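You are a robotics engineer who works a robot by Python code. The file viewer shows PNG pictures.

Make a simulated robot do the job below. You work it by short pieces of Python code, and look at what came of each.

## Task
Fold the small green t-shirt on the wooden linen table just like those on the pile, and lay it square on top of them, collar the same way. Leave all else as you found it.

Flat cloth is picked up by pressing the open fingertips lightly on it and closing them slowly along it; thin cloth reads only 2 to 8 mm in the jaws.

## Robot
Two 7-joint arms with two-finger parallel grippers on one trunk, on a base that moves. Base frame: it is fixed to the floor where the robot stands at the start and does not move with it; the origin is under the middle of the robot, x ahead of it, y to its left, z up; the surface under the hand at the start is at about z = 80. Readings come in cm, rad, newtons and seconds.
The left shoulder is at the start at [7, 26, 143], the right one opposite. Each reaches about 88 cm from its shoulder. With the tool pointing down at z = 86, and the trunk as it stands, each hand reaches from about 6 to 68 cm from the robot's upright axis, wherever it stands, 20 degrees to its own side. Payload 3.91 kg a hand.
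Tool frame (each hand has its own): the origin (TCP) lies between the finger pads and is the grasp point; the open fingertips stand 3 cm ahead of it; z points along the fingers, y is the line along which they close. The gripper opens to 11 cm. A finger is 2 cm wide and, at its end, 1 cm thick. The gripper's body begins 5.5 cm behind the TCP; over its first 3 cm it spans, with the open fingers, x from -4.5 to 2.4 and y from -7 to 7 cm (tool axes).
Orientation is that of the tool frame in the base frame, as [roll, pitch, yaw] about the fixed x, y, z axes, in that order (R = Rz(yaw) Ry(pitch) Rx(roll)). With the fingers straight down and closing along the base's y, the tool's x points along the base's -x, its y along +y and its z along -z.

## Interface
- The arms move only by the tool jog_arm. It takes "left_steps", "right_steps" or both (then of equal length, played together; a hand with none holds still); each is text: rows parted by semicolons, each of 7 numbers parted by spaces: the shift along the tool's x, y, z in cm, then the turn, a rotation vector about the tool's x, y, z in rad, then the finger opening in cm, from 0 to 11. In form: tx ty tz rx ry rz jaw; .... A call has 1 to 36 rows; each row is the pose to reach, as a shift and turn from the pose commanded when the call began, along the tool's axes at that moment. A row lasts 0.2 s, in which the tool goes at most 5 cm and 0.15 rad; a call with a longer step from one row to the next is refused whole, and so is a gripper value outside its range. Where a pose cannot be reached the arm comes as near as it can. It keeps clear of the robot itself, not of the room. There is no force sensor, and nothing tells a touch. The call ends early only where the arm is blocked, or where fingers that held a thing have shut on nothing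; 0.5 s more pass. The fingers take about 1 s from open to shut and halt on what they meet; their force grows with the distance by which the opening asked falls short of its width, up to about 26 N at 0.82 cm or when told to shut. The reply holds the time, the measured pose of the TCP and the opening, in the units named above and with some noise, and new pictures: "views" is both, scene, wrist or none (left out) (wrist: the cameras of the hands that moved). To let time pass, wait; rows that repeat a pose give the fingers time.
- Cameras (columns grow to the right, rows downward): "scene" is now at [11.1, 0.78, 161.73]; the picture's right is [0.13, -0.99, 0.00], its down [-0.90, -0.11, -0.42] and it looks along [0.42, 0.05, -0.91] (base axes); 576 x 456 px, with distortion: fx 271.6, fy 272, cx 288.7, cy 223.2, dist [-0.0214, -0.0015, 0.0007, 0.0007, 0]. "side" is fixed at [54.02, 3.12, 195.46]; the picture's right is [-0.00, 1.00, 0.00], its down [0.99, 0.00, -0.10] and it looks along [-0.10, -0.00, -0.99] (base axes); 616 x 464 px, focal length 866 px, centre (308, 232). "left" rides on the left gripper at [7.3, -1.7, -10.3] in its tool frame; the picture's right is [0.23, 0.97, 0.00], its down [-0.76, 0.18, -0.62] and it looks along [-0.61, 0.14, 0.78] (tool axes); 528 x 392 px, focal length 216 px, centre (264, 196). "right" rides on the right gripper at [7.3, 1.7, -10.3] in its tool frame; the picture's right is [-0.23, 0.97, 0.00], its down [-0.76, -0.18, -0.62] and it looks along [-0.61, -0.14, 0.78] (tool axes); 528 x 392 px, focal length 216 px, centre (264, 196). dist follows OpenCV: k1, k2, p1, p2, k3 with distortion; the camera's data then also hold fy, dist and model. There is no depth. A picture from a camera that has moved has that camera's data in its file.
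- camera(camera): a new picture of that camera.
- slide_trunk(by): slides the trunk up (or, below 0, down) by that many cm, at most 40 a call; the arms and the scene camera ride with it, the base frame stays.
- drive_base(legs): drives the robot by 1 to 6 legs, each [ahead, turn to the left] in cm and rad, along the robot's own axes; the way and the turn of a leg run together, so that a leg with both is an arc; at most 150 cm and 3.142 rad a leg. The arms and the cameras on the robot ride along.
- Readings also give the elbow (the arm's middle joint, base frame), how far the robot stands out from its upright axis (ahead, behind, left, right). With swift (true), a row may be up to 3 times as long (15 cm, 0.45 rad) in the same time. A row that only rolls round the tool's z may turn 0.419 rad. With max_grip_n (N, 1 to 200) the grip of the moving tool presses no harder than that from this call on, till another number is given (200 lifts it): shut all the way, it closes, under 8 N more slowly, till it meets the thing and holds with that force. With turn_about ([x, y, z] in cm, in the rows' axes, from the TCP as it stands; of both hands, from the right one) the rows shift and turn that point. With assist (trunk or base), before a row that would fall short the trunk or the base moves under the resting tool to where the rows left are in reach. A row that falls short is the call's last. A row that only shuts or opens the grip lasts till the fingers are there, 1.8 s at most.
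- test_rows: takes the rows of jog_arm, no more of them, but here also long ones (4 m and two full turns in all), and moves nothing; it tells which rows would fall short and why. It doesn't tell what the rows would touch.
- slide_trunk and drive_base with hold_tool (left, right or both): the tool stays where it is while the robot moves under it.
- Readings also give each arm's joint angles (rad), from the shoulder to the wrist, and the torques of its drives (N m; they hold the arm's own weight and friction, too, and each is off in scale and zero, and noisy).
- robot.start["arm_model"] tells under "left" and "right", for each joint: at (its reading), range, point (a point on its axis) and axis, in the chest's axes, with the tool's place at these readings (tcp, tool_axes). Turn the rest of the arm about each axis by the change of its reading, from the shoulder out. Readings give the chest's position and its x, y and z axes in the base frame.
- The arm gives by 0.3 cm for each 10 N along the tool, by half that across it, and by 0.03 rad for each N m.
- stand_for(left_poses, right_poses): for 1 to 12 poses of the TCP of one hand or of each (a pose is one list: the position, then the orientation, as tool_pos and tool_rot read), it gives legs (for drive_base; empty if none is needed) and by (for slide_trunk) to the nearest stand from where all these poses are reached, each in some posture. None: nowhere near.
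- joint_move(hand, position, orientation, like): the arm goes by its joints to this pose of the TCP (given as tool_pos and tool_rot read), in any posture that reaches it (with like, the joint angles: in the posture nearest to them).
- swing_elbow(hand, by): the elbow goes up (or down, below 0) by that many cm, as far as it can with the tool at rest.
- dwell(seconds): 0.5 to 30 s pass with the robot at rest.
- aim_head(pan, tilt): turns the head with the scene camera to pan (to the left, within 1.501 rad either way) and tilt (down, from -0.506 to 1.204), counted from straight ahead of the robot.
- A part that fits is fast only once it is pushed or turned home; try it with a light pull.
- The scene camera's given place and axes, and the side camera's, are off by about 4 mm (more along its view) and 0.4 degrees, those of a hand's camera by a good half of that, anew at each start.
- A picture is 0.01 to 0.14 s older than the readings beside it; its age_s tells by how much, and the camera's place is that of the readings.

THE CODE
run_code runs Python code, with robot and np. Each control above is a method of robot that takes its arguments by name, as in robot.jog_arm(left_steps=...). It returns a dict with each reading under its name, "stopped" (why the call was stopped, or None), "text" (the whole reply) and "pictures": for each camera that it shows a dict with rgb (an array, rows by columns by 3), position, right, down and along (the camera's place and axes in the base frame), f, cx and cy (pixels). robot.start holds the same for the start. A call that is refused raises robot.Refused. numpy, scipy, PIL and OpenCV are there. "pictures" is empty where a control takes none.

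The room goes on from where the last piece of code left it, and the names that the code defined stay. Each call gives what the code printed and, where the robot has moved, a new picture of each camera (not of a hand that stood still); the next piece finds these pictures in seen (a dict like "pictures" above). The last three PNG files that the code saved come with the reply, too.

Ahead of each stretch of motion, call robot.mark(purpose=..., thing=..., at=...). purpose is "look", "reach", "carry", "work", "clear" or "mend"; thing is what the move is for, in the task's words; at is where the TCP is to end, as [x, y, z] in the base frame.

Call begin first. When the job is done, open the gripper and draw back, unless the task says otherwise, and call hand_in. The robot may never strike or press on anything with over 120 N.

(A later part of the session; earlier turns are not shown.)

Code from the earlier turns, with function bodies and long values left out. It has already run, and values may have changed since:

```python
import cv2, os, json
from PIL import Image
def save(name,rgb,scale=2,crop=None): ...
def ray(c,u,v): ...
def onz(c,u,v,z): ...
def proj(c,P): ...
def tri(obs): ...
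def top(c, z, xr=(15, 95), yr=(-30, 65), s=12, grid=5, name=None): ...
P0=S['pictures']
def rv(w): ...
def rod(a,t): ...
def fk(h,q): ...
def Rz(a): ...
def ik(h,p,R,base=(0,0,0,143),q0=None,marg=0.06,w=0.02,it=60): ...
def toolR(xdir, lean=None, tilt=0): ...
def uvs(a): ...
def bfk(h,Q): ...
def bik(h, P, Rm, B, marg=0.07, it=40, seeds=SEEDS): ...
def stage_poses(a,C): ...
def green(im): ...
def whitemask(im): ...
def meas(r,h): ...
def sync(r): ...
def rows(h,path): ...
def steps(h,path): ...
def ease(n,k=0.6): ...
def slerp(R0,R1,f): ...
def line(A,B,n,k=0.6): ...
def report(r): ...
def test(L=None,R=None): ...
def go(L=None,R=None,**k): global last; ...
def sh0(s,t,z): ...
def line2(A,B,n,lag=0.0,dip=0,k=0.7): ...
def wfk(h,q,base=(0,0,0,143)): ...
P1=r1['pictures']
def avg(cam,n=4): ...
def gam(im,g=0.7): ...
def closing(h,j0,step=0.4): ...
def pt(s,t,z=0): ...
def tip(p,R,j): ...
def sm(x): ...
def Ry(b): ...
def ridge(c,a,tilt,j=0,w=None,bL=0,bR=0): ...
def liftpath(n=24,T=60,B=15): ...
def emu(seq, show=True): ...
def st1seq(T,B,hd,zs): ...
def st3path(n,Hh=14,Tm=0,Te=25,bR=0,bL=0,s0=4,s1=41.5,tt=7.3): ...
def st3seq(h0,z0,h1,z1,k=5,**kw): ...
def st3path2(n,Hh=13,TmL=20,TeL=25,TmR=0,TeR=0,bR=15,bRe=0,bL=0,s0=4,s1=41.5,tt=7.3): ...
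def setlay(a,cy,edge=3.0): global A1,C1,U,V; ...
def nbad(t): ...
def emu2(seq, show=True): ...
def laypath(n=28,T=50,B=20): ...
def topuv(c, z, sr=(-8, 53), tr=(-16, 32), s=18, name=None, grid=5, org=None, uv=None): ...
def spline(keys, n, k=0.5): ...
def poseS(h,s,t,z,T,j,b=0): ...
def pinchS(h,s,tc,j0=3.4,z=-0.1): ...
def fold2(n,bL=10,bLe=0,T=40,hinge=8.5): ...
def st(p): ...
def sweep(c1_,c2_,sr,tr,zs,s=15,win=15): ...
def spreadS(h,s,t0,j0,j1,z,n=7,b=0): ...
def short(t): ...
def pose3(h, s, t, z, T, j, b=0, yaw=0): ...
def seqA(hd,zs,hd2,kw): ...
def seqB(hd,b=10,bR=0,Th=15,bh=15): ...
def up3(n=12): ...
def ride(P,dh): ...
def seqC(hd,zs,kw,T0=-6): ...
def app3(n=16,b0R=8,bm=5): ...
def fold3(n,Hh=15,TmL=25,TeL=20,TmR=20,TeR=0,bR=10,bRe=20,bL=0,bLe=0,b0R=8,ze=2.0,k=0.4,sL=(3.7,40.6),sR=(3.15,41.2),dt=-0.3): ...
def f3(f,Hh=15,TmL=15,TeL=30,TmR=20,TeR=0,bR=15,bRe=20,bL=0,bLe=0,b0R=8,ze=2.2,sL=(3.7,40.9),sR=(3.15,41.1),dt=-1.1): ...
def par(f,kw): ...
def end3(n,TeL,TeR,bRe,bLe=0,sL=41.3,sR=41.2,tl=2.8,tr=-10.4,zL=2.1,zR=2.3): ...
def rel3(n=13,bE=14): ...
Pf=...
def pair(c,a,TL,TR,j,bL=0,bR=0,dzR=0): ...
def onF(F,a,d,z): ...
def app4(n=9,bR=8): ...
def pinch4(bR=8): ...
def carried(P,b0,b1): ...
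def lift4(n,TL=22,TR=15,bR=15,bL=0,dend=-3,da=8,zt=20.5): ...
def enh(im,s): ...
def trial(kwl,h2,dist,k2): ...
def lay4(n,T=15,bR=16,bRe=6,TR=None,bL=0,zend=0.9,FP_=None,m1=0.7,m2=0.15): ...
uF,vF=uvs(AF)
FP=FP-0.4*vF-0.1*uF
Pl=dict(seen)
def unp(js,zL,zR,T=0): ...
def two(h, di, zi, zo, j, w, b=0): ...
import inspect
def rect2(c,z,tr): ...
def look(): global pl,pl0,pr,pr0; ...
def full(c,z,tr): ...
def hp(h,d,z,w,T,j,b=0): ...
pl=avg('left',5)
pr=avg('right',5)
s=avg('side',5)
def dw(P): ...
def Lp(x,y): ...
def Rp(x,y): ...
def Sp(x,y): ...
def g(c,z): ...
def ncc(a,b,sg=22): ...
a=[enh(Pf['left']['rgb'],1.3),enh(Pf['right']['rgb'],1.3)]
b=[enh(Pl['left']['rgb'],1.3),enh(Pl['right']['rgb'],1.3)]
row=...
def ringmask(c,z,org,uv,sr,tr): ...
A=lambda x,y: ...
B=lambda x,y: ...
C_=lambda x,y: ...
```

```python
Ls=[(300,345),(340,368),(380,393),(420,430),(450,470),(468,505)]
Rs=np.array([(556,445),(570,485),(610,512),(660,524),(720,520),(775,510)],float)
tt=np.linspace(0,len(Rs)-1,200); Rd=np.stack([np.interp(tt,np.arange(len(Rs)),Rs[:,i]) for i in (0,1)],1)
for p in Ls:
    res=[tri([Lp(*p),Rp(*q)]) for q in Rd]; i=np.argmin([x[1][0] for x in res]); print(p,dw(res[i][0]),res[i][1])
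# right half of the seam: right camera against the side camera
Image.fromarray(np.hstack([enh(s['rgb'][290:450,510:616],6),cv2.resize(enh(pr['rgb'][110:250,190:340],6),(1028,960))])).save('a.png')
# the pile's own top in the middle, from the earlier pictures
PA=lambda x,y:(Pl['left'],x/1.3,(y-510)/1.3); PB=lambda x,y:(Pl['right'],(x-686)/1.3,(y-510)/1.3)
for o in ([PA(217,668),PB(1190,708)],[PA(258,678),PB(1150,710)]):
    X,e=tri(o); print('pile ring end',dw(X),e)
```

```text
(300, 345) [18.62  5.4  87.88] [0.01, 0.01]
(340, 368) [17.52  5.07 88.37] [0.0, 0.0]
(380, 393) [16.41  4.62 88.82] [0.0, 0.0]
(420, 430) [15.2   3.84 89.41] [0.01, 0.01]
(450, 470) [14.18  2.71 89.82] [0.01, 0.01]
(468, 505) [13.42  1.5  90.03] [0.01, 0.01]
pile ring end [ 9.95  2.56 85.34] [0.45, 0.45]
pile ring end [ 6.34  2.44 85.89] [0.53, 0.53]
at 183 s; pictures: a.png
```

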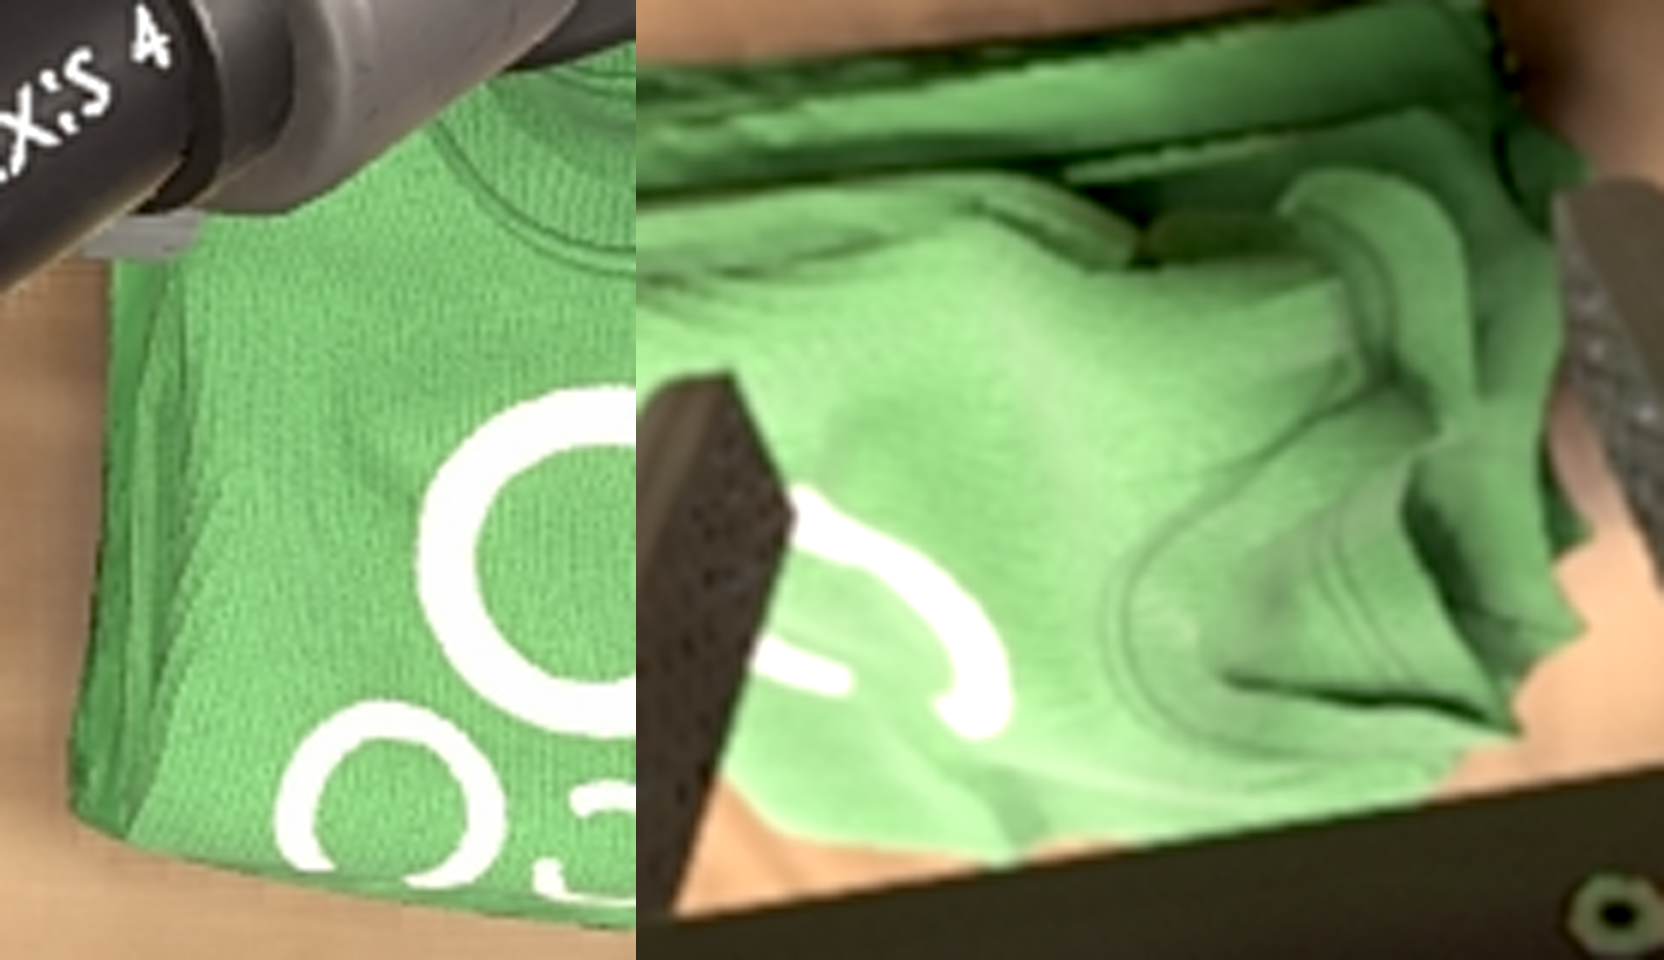

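```python
def patpath(h,d0,w,b0,dd):
    sg=1 if h=='left' else -1
    K=spline([[0,dd,95,12*sg,12,8.2,b0],[1,d0+3.5+2.3,93.6,w+2.6*sg,6,7.4,(b0+2*13)/3],[2,d0+3.5,90.7,w,2,7.0,13]],8,0.3)
    P=[hp(h,*k) for k in K]
    for z,e in ((89.95,0),(89.3,0.33),(88.7,0.66),(88.2,1.0),(87.85,1.33),(87.7,1.33),(87.7,1.33)):
        P.append(hp(h,d0+3.5+e/2,z,w,2,7.0+e,13))
    return P
L=patpath('left',5.5,3.8,0,16); R=patpath('right',6.1,-3.2,10,17)
t=test(L,R)
```

```text
[array([1.98, 0.05]), array([2.27, 0.03])]
every row is in reach
at 183 s; pictures: scene, side
```

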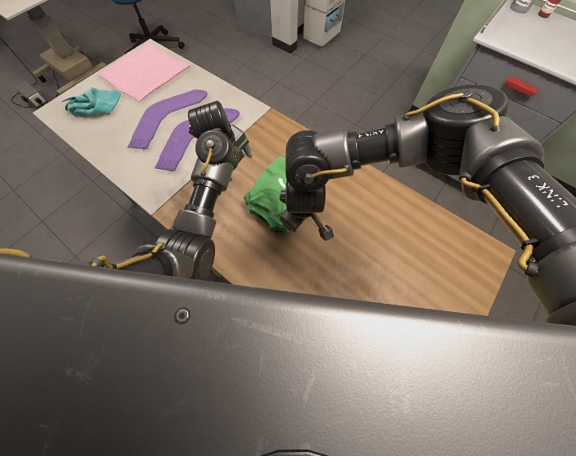

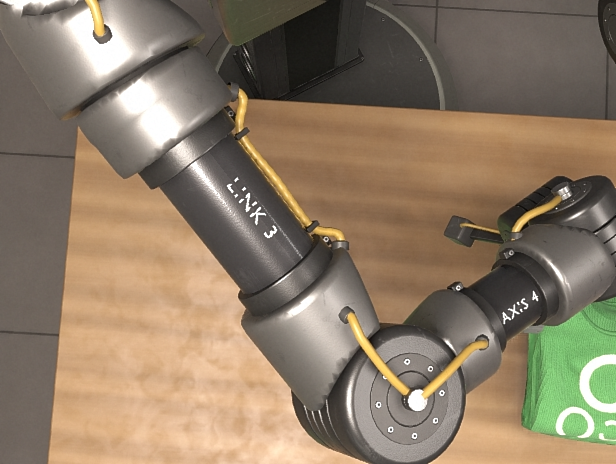

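```python
robot.mark(purpose='work',thing='green t-shirt: pat it flat on the pile',at=list(map(float,np.round(L[-1][0],1))))
r=go(L,R,views='none')
plA,prA=pl,pr
pl=avg('left',4);pr=avg('right',4)
Image.fromarray(enh(pl['rgb'][40:260,110:430],3.5)).save('l.png')
Image.fromarray(enh(pr['rgb'][40:260,100:420],3.5)).save('r.png')
Image.fromarray(np.vstack([full(pr,87.0,(-12,0)),full(pl,87.0,(0,12))])).save('t.png')
```

```text
stopped: None t 186.0 chest [11.6, 6.04, 142.85] base [11.5, 6.07, 0.481]
left [59.12 44.35 90.9 ] off [-0.12 -0.08  0.28] rot off 0.005 gap 8.37 q [ 0.65 -0.24  0.04  0.83  0.46 -1.56 -2.48] tau [13.52 -5.41  0.58  6.67  0.09 -0.06  0.4 ] elb [31.9, 35.9, 115.6]
right [57.77 36.07 90.83] off [-0.12 -0.1   0.21] rot off 0.003 gap 8.26 q [ 1.18 -0.15 -1.93  0.89 -0.88 -0.18  1.62] tau [21.57 -3.57  5.58  0.31  0.22  0.09 -0.19] elb [55.8, 9.4, 127.6]
at 186 s; pictures: scene, right, left, side, l.png, r.png, t.png
```

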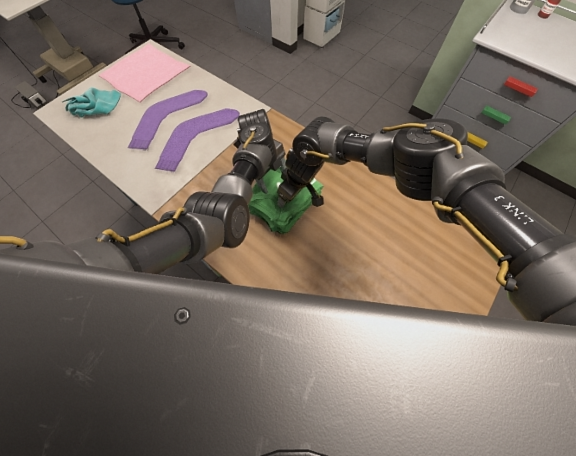

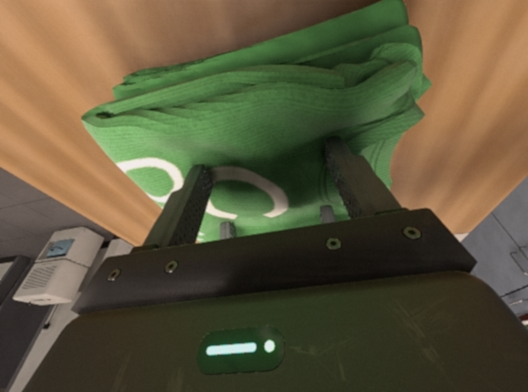

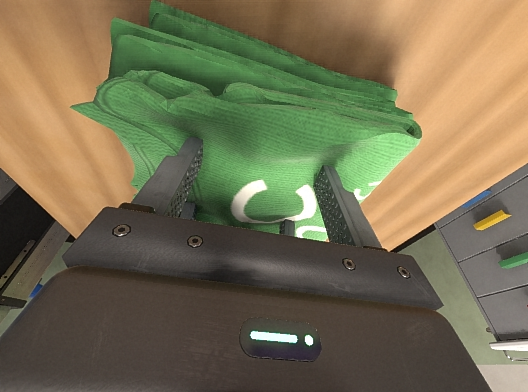

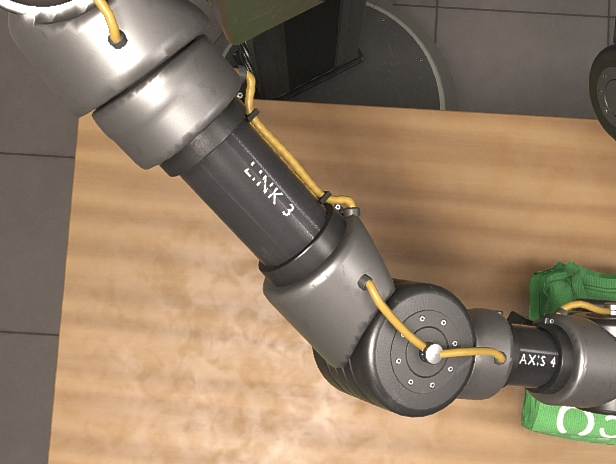

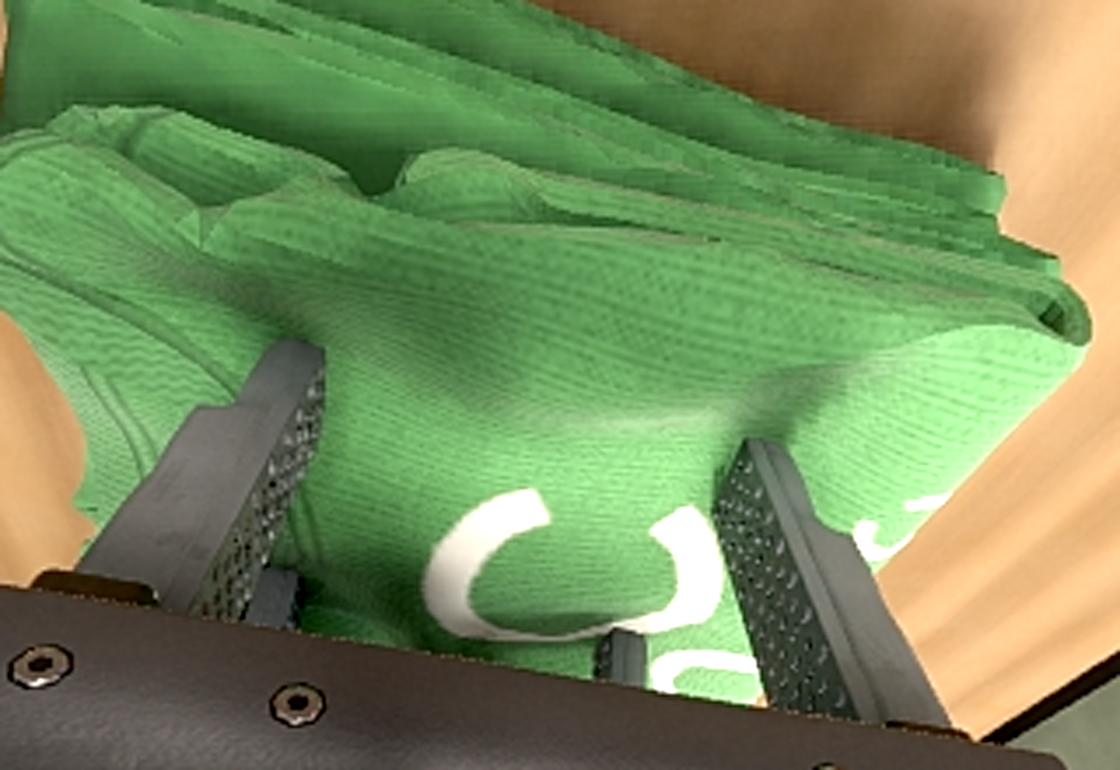

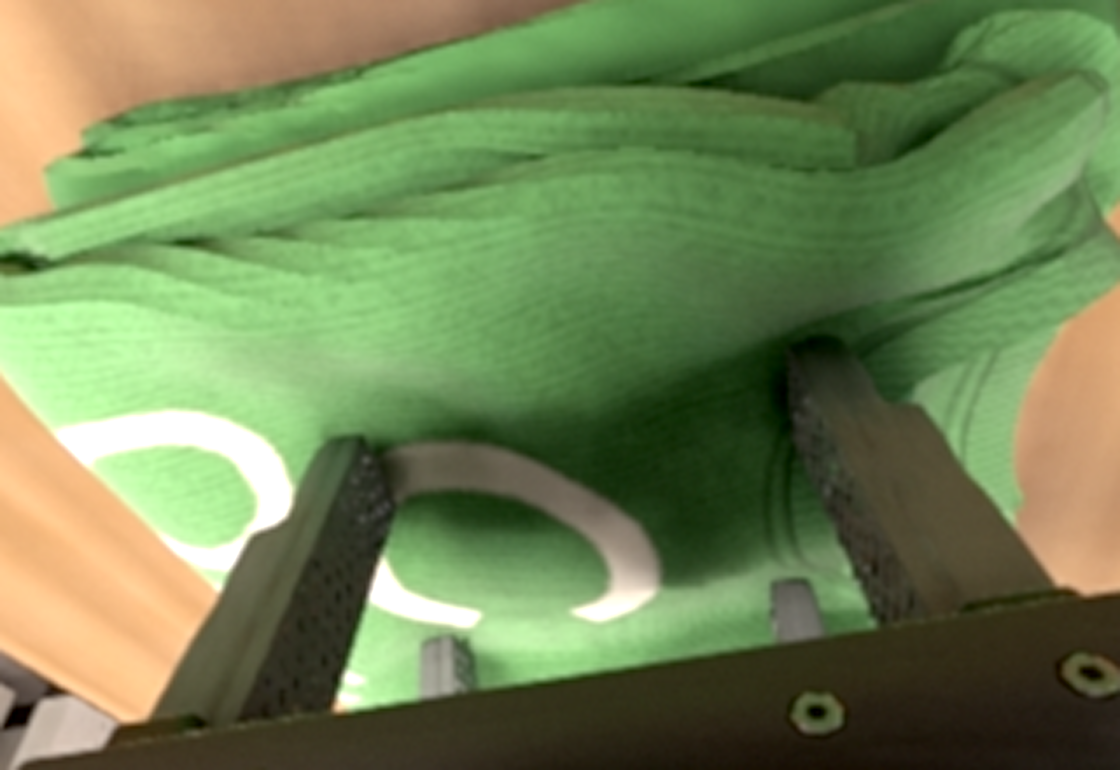

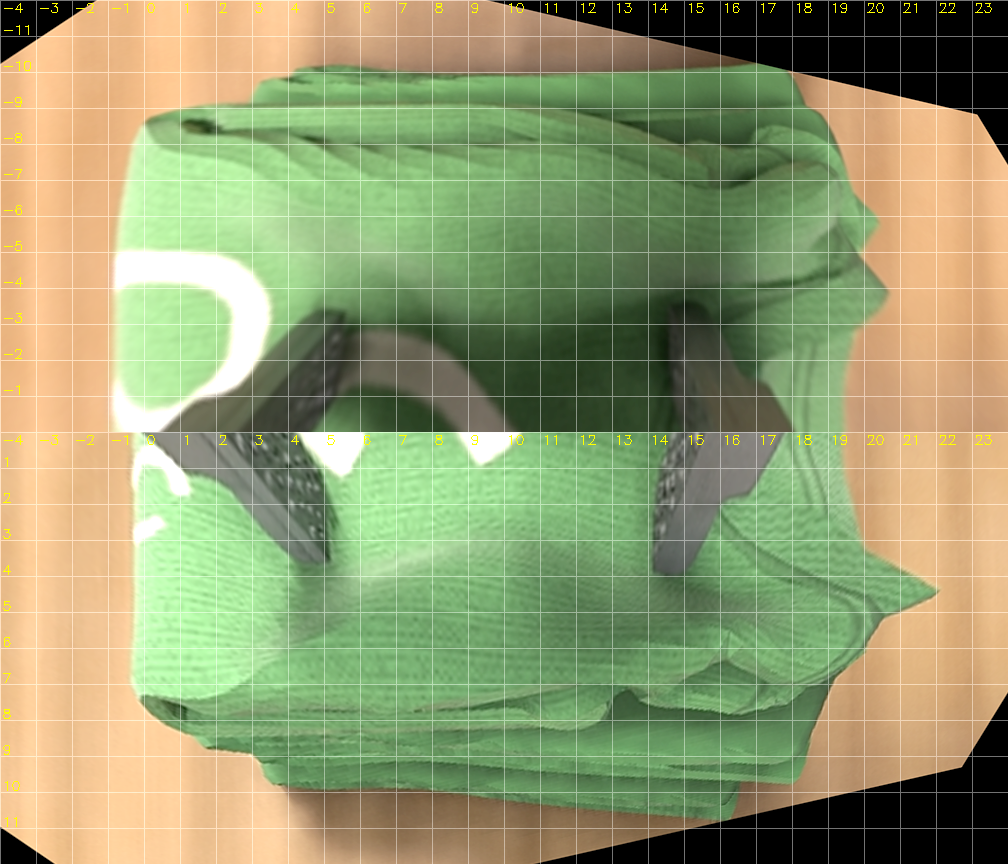

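```python
def away(h,d0,w,W):
    sg=1 if h=='left' else -1
    d=d0+3.5+1.33/2
    K=spline([[0,d,87.7,w,2,8.33,13],[1,d,90.6,w,2,8.33,13],[2,d+1.2,94.5,w+3*sg,5,8.8,15],[4,16,100.5,W,10,10.5,21]],12,0.5)
    return [hp(h,*k) for k in K]
L=away('left',5.5,3.8,20); R=away('right',6.1,-3.2,-23)
t=test(L,R)
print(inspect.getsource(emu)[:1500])
```

```text
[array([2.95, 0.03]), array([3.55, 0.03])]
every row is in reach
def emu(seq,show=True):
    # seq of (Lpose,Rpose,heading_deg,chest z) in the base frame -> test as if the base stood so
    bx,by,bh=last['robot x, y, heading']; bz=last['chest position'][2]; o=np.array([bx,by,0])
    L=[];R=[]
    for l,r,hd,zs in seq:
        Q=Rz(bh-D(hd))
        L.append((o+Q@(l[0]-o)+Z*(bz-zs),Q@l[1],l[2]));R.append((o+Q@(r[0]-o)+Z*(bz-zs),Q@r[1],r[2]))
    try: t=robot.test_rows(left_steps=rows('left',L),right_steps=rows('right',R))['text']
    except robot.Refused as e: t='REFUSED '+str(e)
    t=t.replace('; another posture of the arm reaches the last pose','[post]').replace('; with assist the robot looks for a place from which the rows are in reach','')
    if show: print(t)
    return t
at 186 s; pictures: scene, side
```

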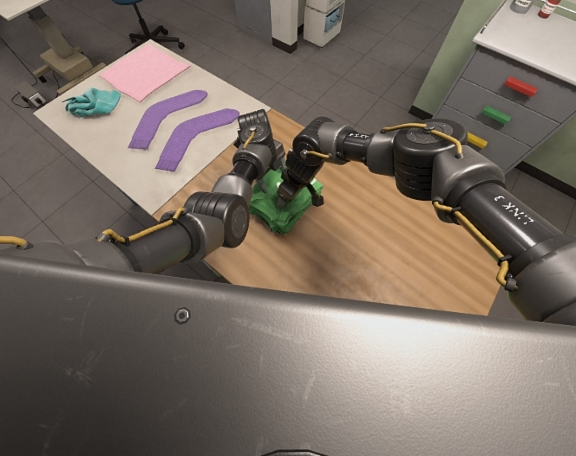

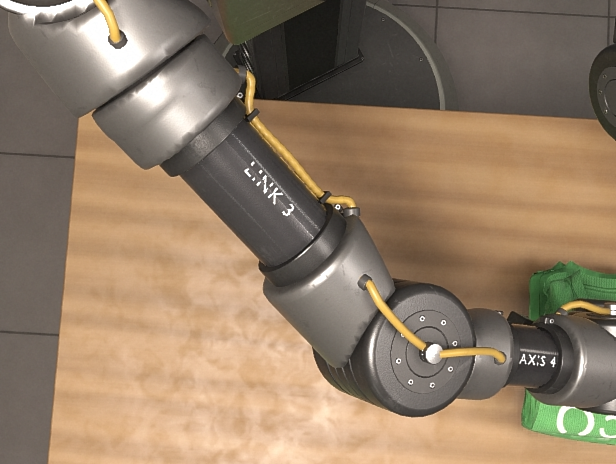

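```python
robot.mark(purpose='clear',thing='green t-shirt on the pile',at=list(map(float,np.round(L[-1][0],1))))
r=go(L,R,views='none')
pl=avg('left',6);pr=avg('right',6);sc=avg('scene',8);s=avg('side',4)
def around(c,hw,hh,k):
    P=FP+10*uF; P=np.array([P[0],P[1],86.]); u,v=proj(c,P[None])[0]; u=int(u);v=int(v)
    x0,y0=max(0,u-hw),max(0,v-hh); return enh(c['rgb'][y0:y0+2*hh,x0:x0+2*hw],k),(x0,y0,k)
a,oL=around(pl,85,60,6); b,oR=around(pr,85,60,6); c_,oS=around(sc,52,52,9)
print(oL,oR,oS)
Image.fromarray(a).save('l.png');Image.fromarray(b).save('r.png');Image.fromarray(c_).save('s.png')
```

```text
stopped: None t 189.6 chest [11.62, 6.1, 142.84] base [11.5, 6.07, 0.481]
left [ 53.93  61.5  103.38] off [-0.12 -0.08  0.12] rot off 0.006 gap 10.57 q [ 0.77 -0.02  0.35  1.06  0.34 -1.97 -2.72] tau [16.08  1.17  0.23  8.67  0.05 -0.33  0.49] elb [30.8, 45.9, 117.8]
right [ 49.8   16.53 103.38] off [-0.16 -0.08  0.12] rot off 0.004 gap 10.54 q [ 1.37  0.27 -1.96  2.23 -1.21 -0.82  2.41] tau [19.25  0.62  7.62  1.64  0.2  -0.36 -0.16] elb [65.4, -3.4, 134.2]
(180, 107, 6) (180, 116, 6) (231, 139, 9)
at 190 s; pictures: scene, right, left, side, l.png, r.png, s.png
```

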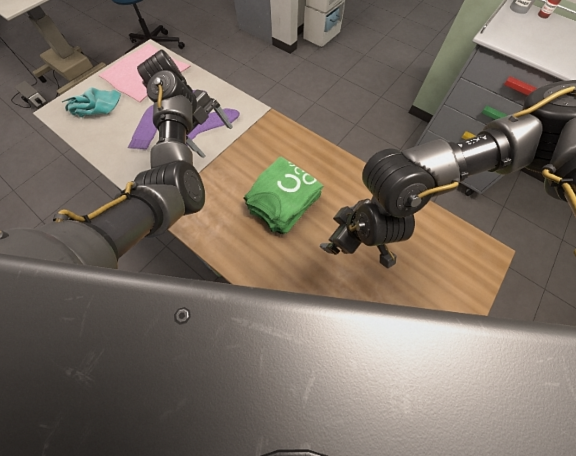

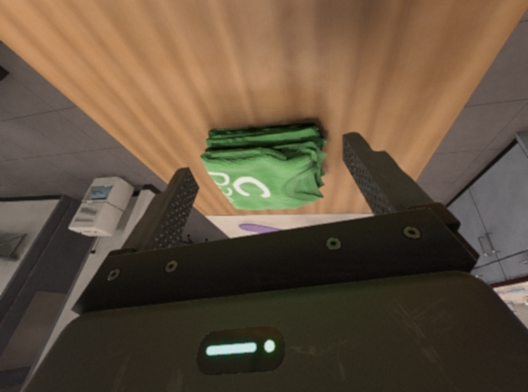

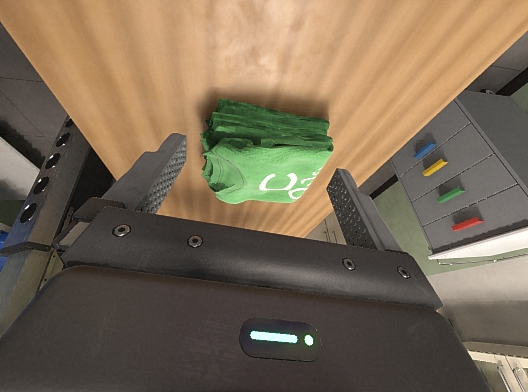

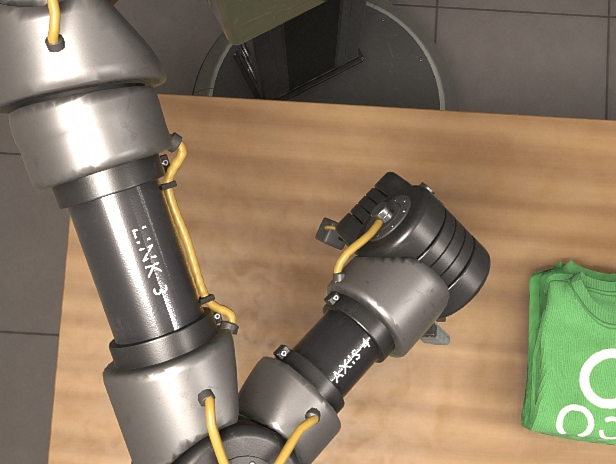

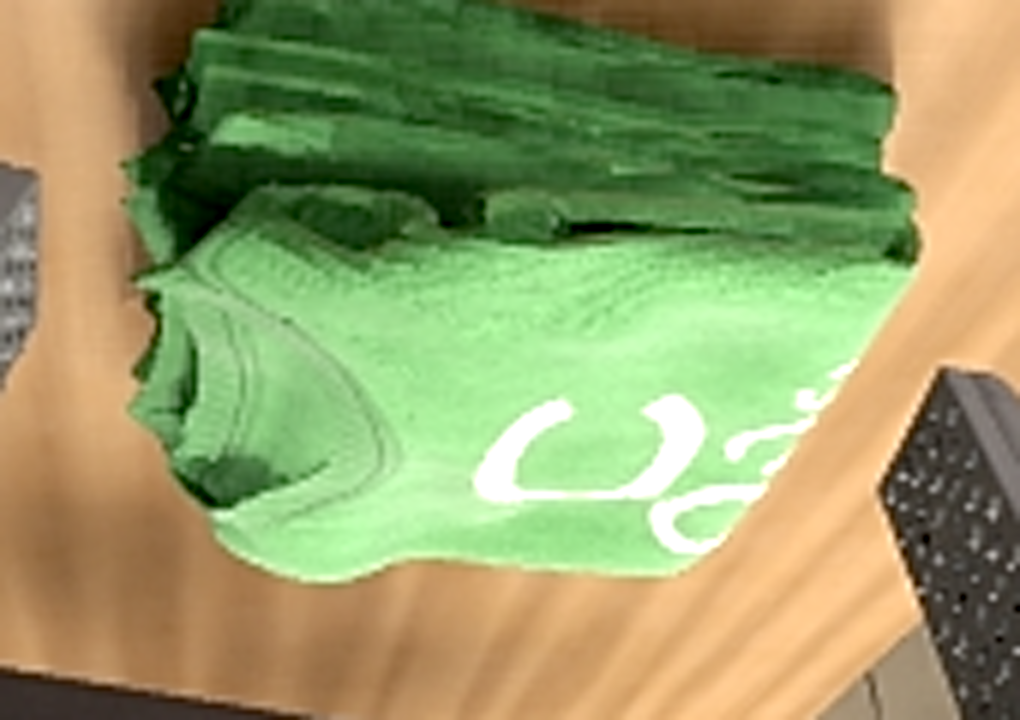

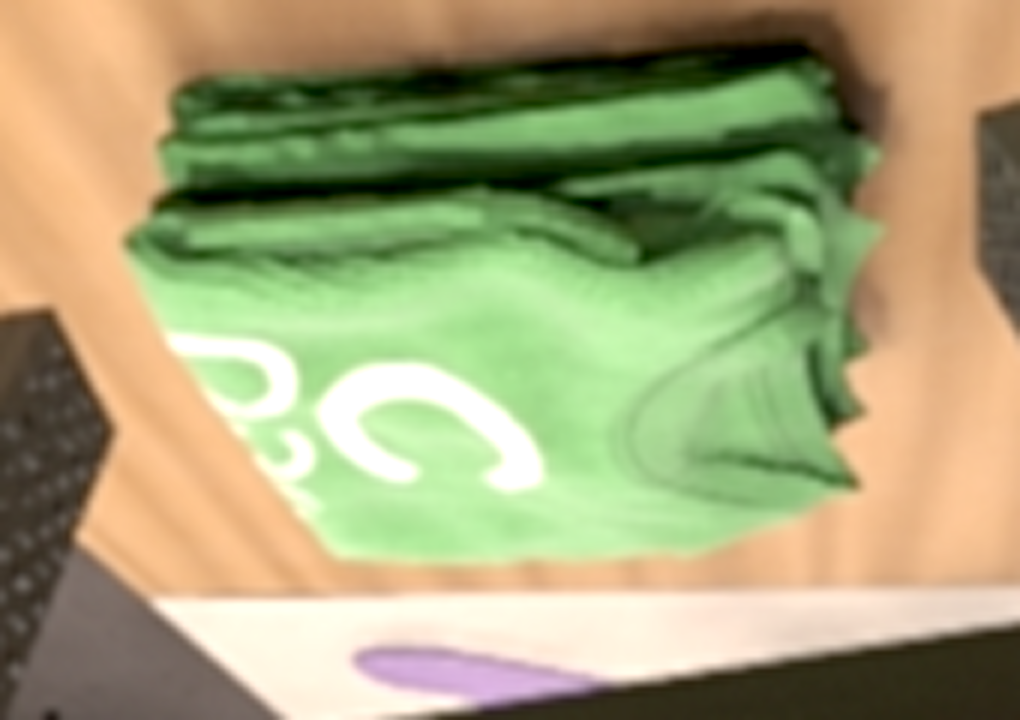

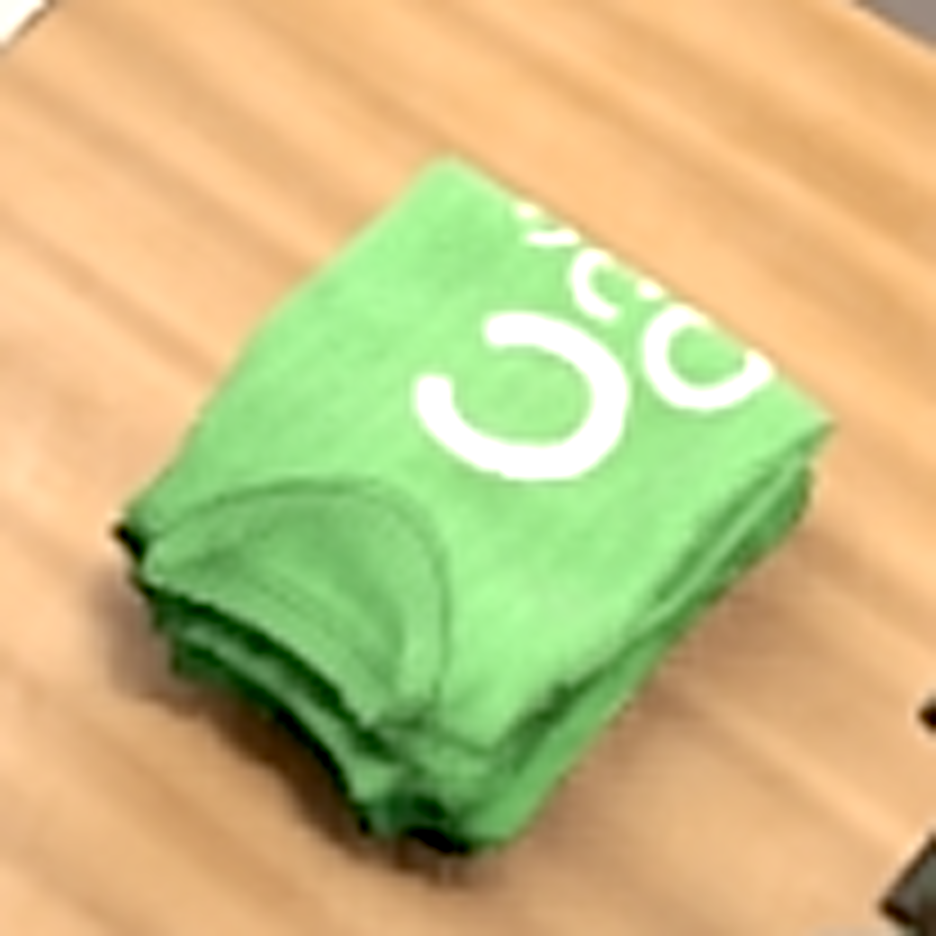

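```python
def mk(c,o): return lambda x,y:(c,o[0]+(x+.5)/o[2]-.5,o[1]+(y+.5)/o[2]-.5)
Lp,Rp,Sp=mk(pl,oL),mk(pr,oR),mk(sc,oS)
for n,o in {'left collar tip':[Lp(137,282),Rp(858,486),Sp(146,575)],'ring end near collar':[Lp(565,405),Rp(510,485),Sp(432,378)],'ring end far':[Lp(657,405),Rp(410,475),Sp(488,328)],'fold corner left':[Lp(915,262),Rp(338,555),Sp(445,155)],'fold corner right':[Lp(685,572),Rp(128,240),Sp(832,420)]}.items():
    X,e=tri(o); print(n,dw(X),e)
Ls=[(215,270),(255,303),(305,345),(355,390),(388,430)]
Rs=np.array([(622,430),(630,465),(660,490),(710,505),(770,507),(830,495)],float)
tt=np.linspace(0,len(Rs)-1,200); Rd=np.stack([np.interp(tt,np.arange(len(Rs)),Rs[:,i]) for i in (0,1)],1)
for p in Ls:
    res=[tri([Lp(*p),Rp(*q)]) for q in Rd]; i=np.argmin([x[1][0] for x in res]); print(p,dw(res[i][0]),res[i][1])
row=[enh(topuv(c,z,(-3,24),(-12,12),17,org=FP,uv=(uF,vF),grid=2),1) for c,z in ((Pf['side'],85.8),(s,88),(sc,88.3))]
Image.fromarray(np.hstack(row)).save('b.png')
def plan(c,z=80):
    xs=np.arange(20,110,1/6);ys=np.arange(-40,130,1/6);X,Y=np.meshgrid(xs,ys,indexing='ij');P=np.stack([X,Y,np.full_like(X,z)],-1)
    w=proj(c,P).astype(np.float32);return cv2.remap(c['rgb'],w[...,0],w[...,1],cv2.INTER_CUBIC)
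Image.fromarray(np.vstack([plan(P0['scene']),plan(sc)])).save('c.png')
```

```text
left collar tip [21.16  5.26 87.93] [0.12, 0.18, 0.26]
ring end near collar [ 9.48  2.49 89.14] [0.11, 0.05, 0.06]
ring end far [ 6.34  2.3  88.83] [0.16, 0.33, 0.26]
fold corner left [ 1.38  8.77 88.6 ] [0.12, 0.23, 0.16]
fold corner right [ 1.24 -9.42 88.04] [0.17, 0.34, 0.37]
(215, 270) [19.19  5.91 88.05] [0.0, 0.0]
(255, 303) [18.19  5.36 88.56] [0.01, 0.01]
(305, 345) [16.87  4.38 89.04] [0.01, 0.01]
(355, 390) [15.43  3.05 89.43] [0.01, 0.01]
(388, 430) [14.34  1.47 89.61] [0.0, 0.0]
at 190 s; pictures: b.png, c.png
```

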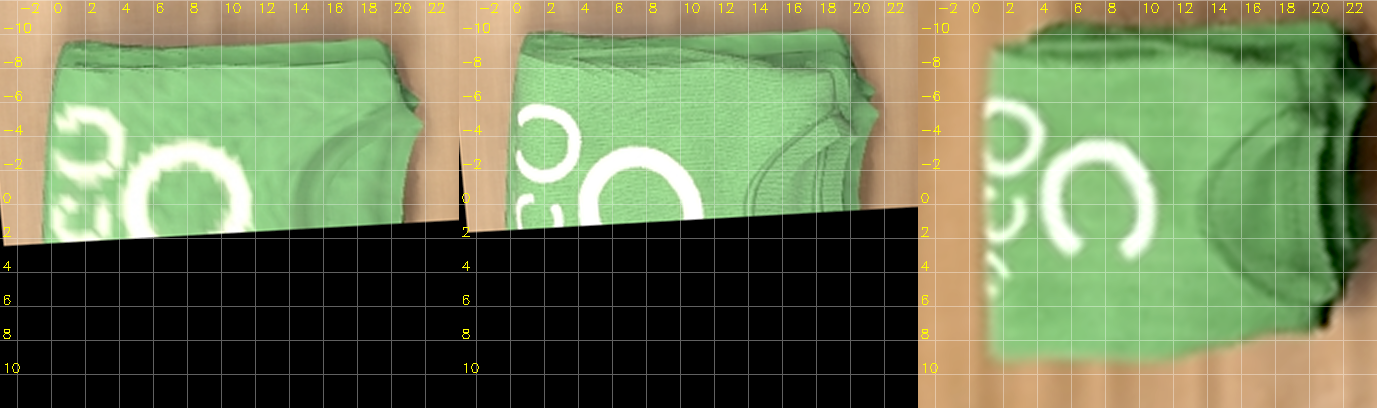

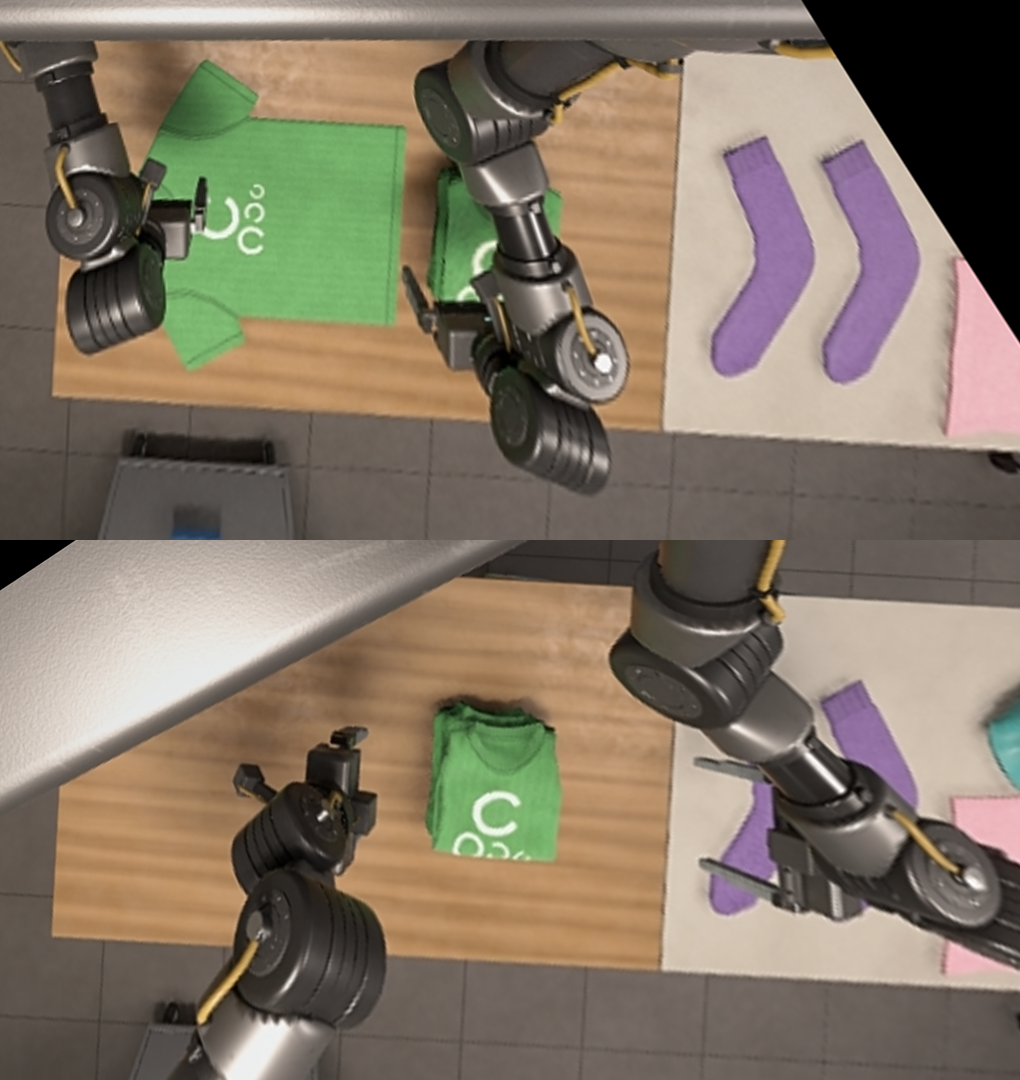

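Request:
hand_in()

```text
Handed in.
```

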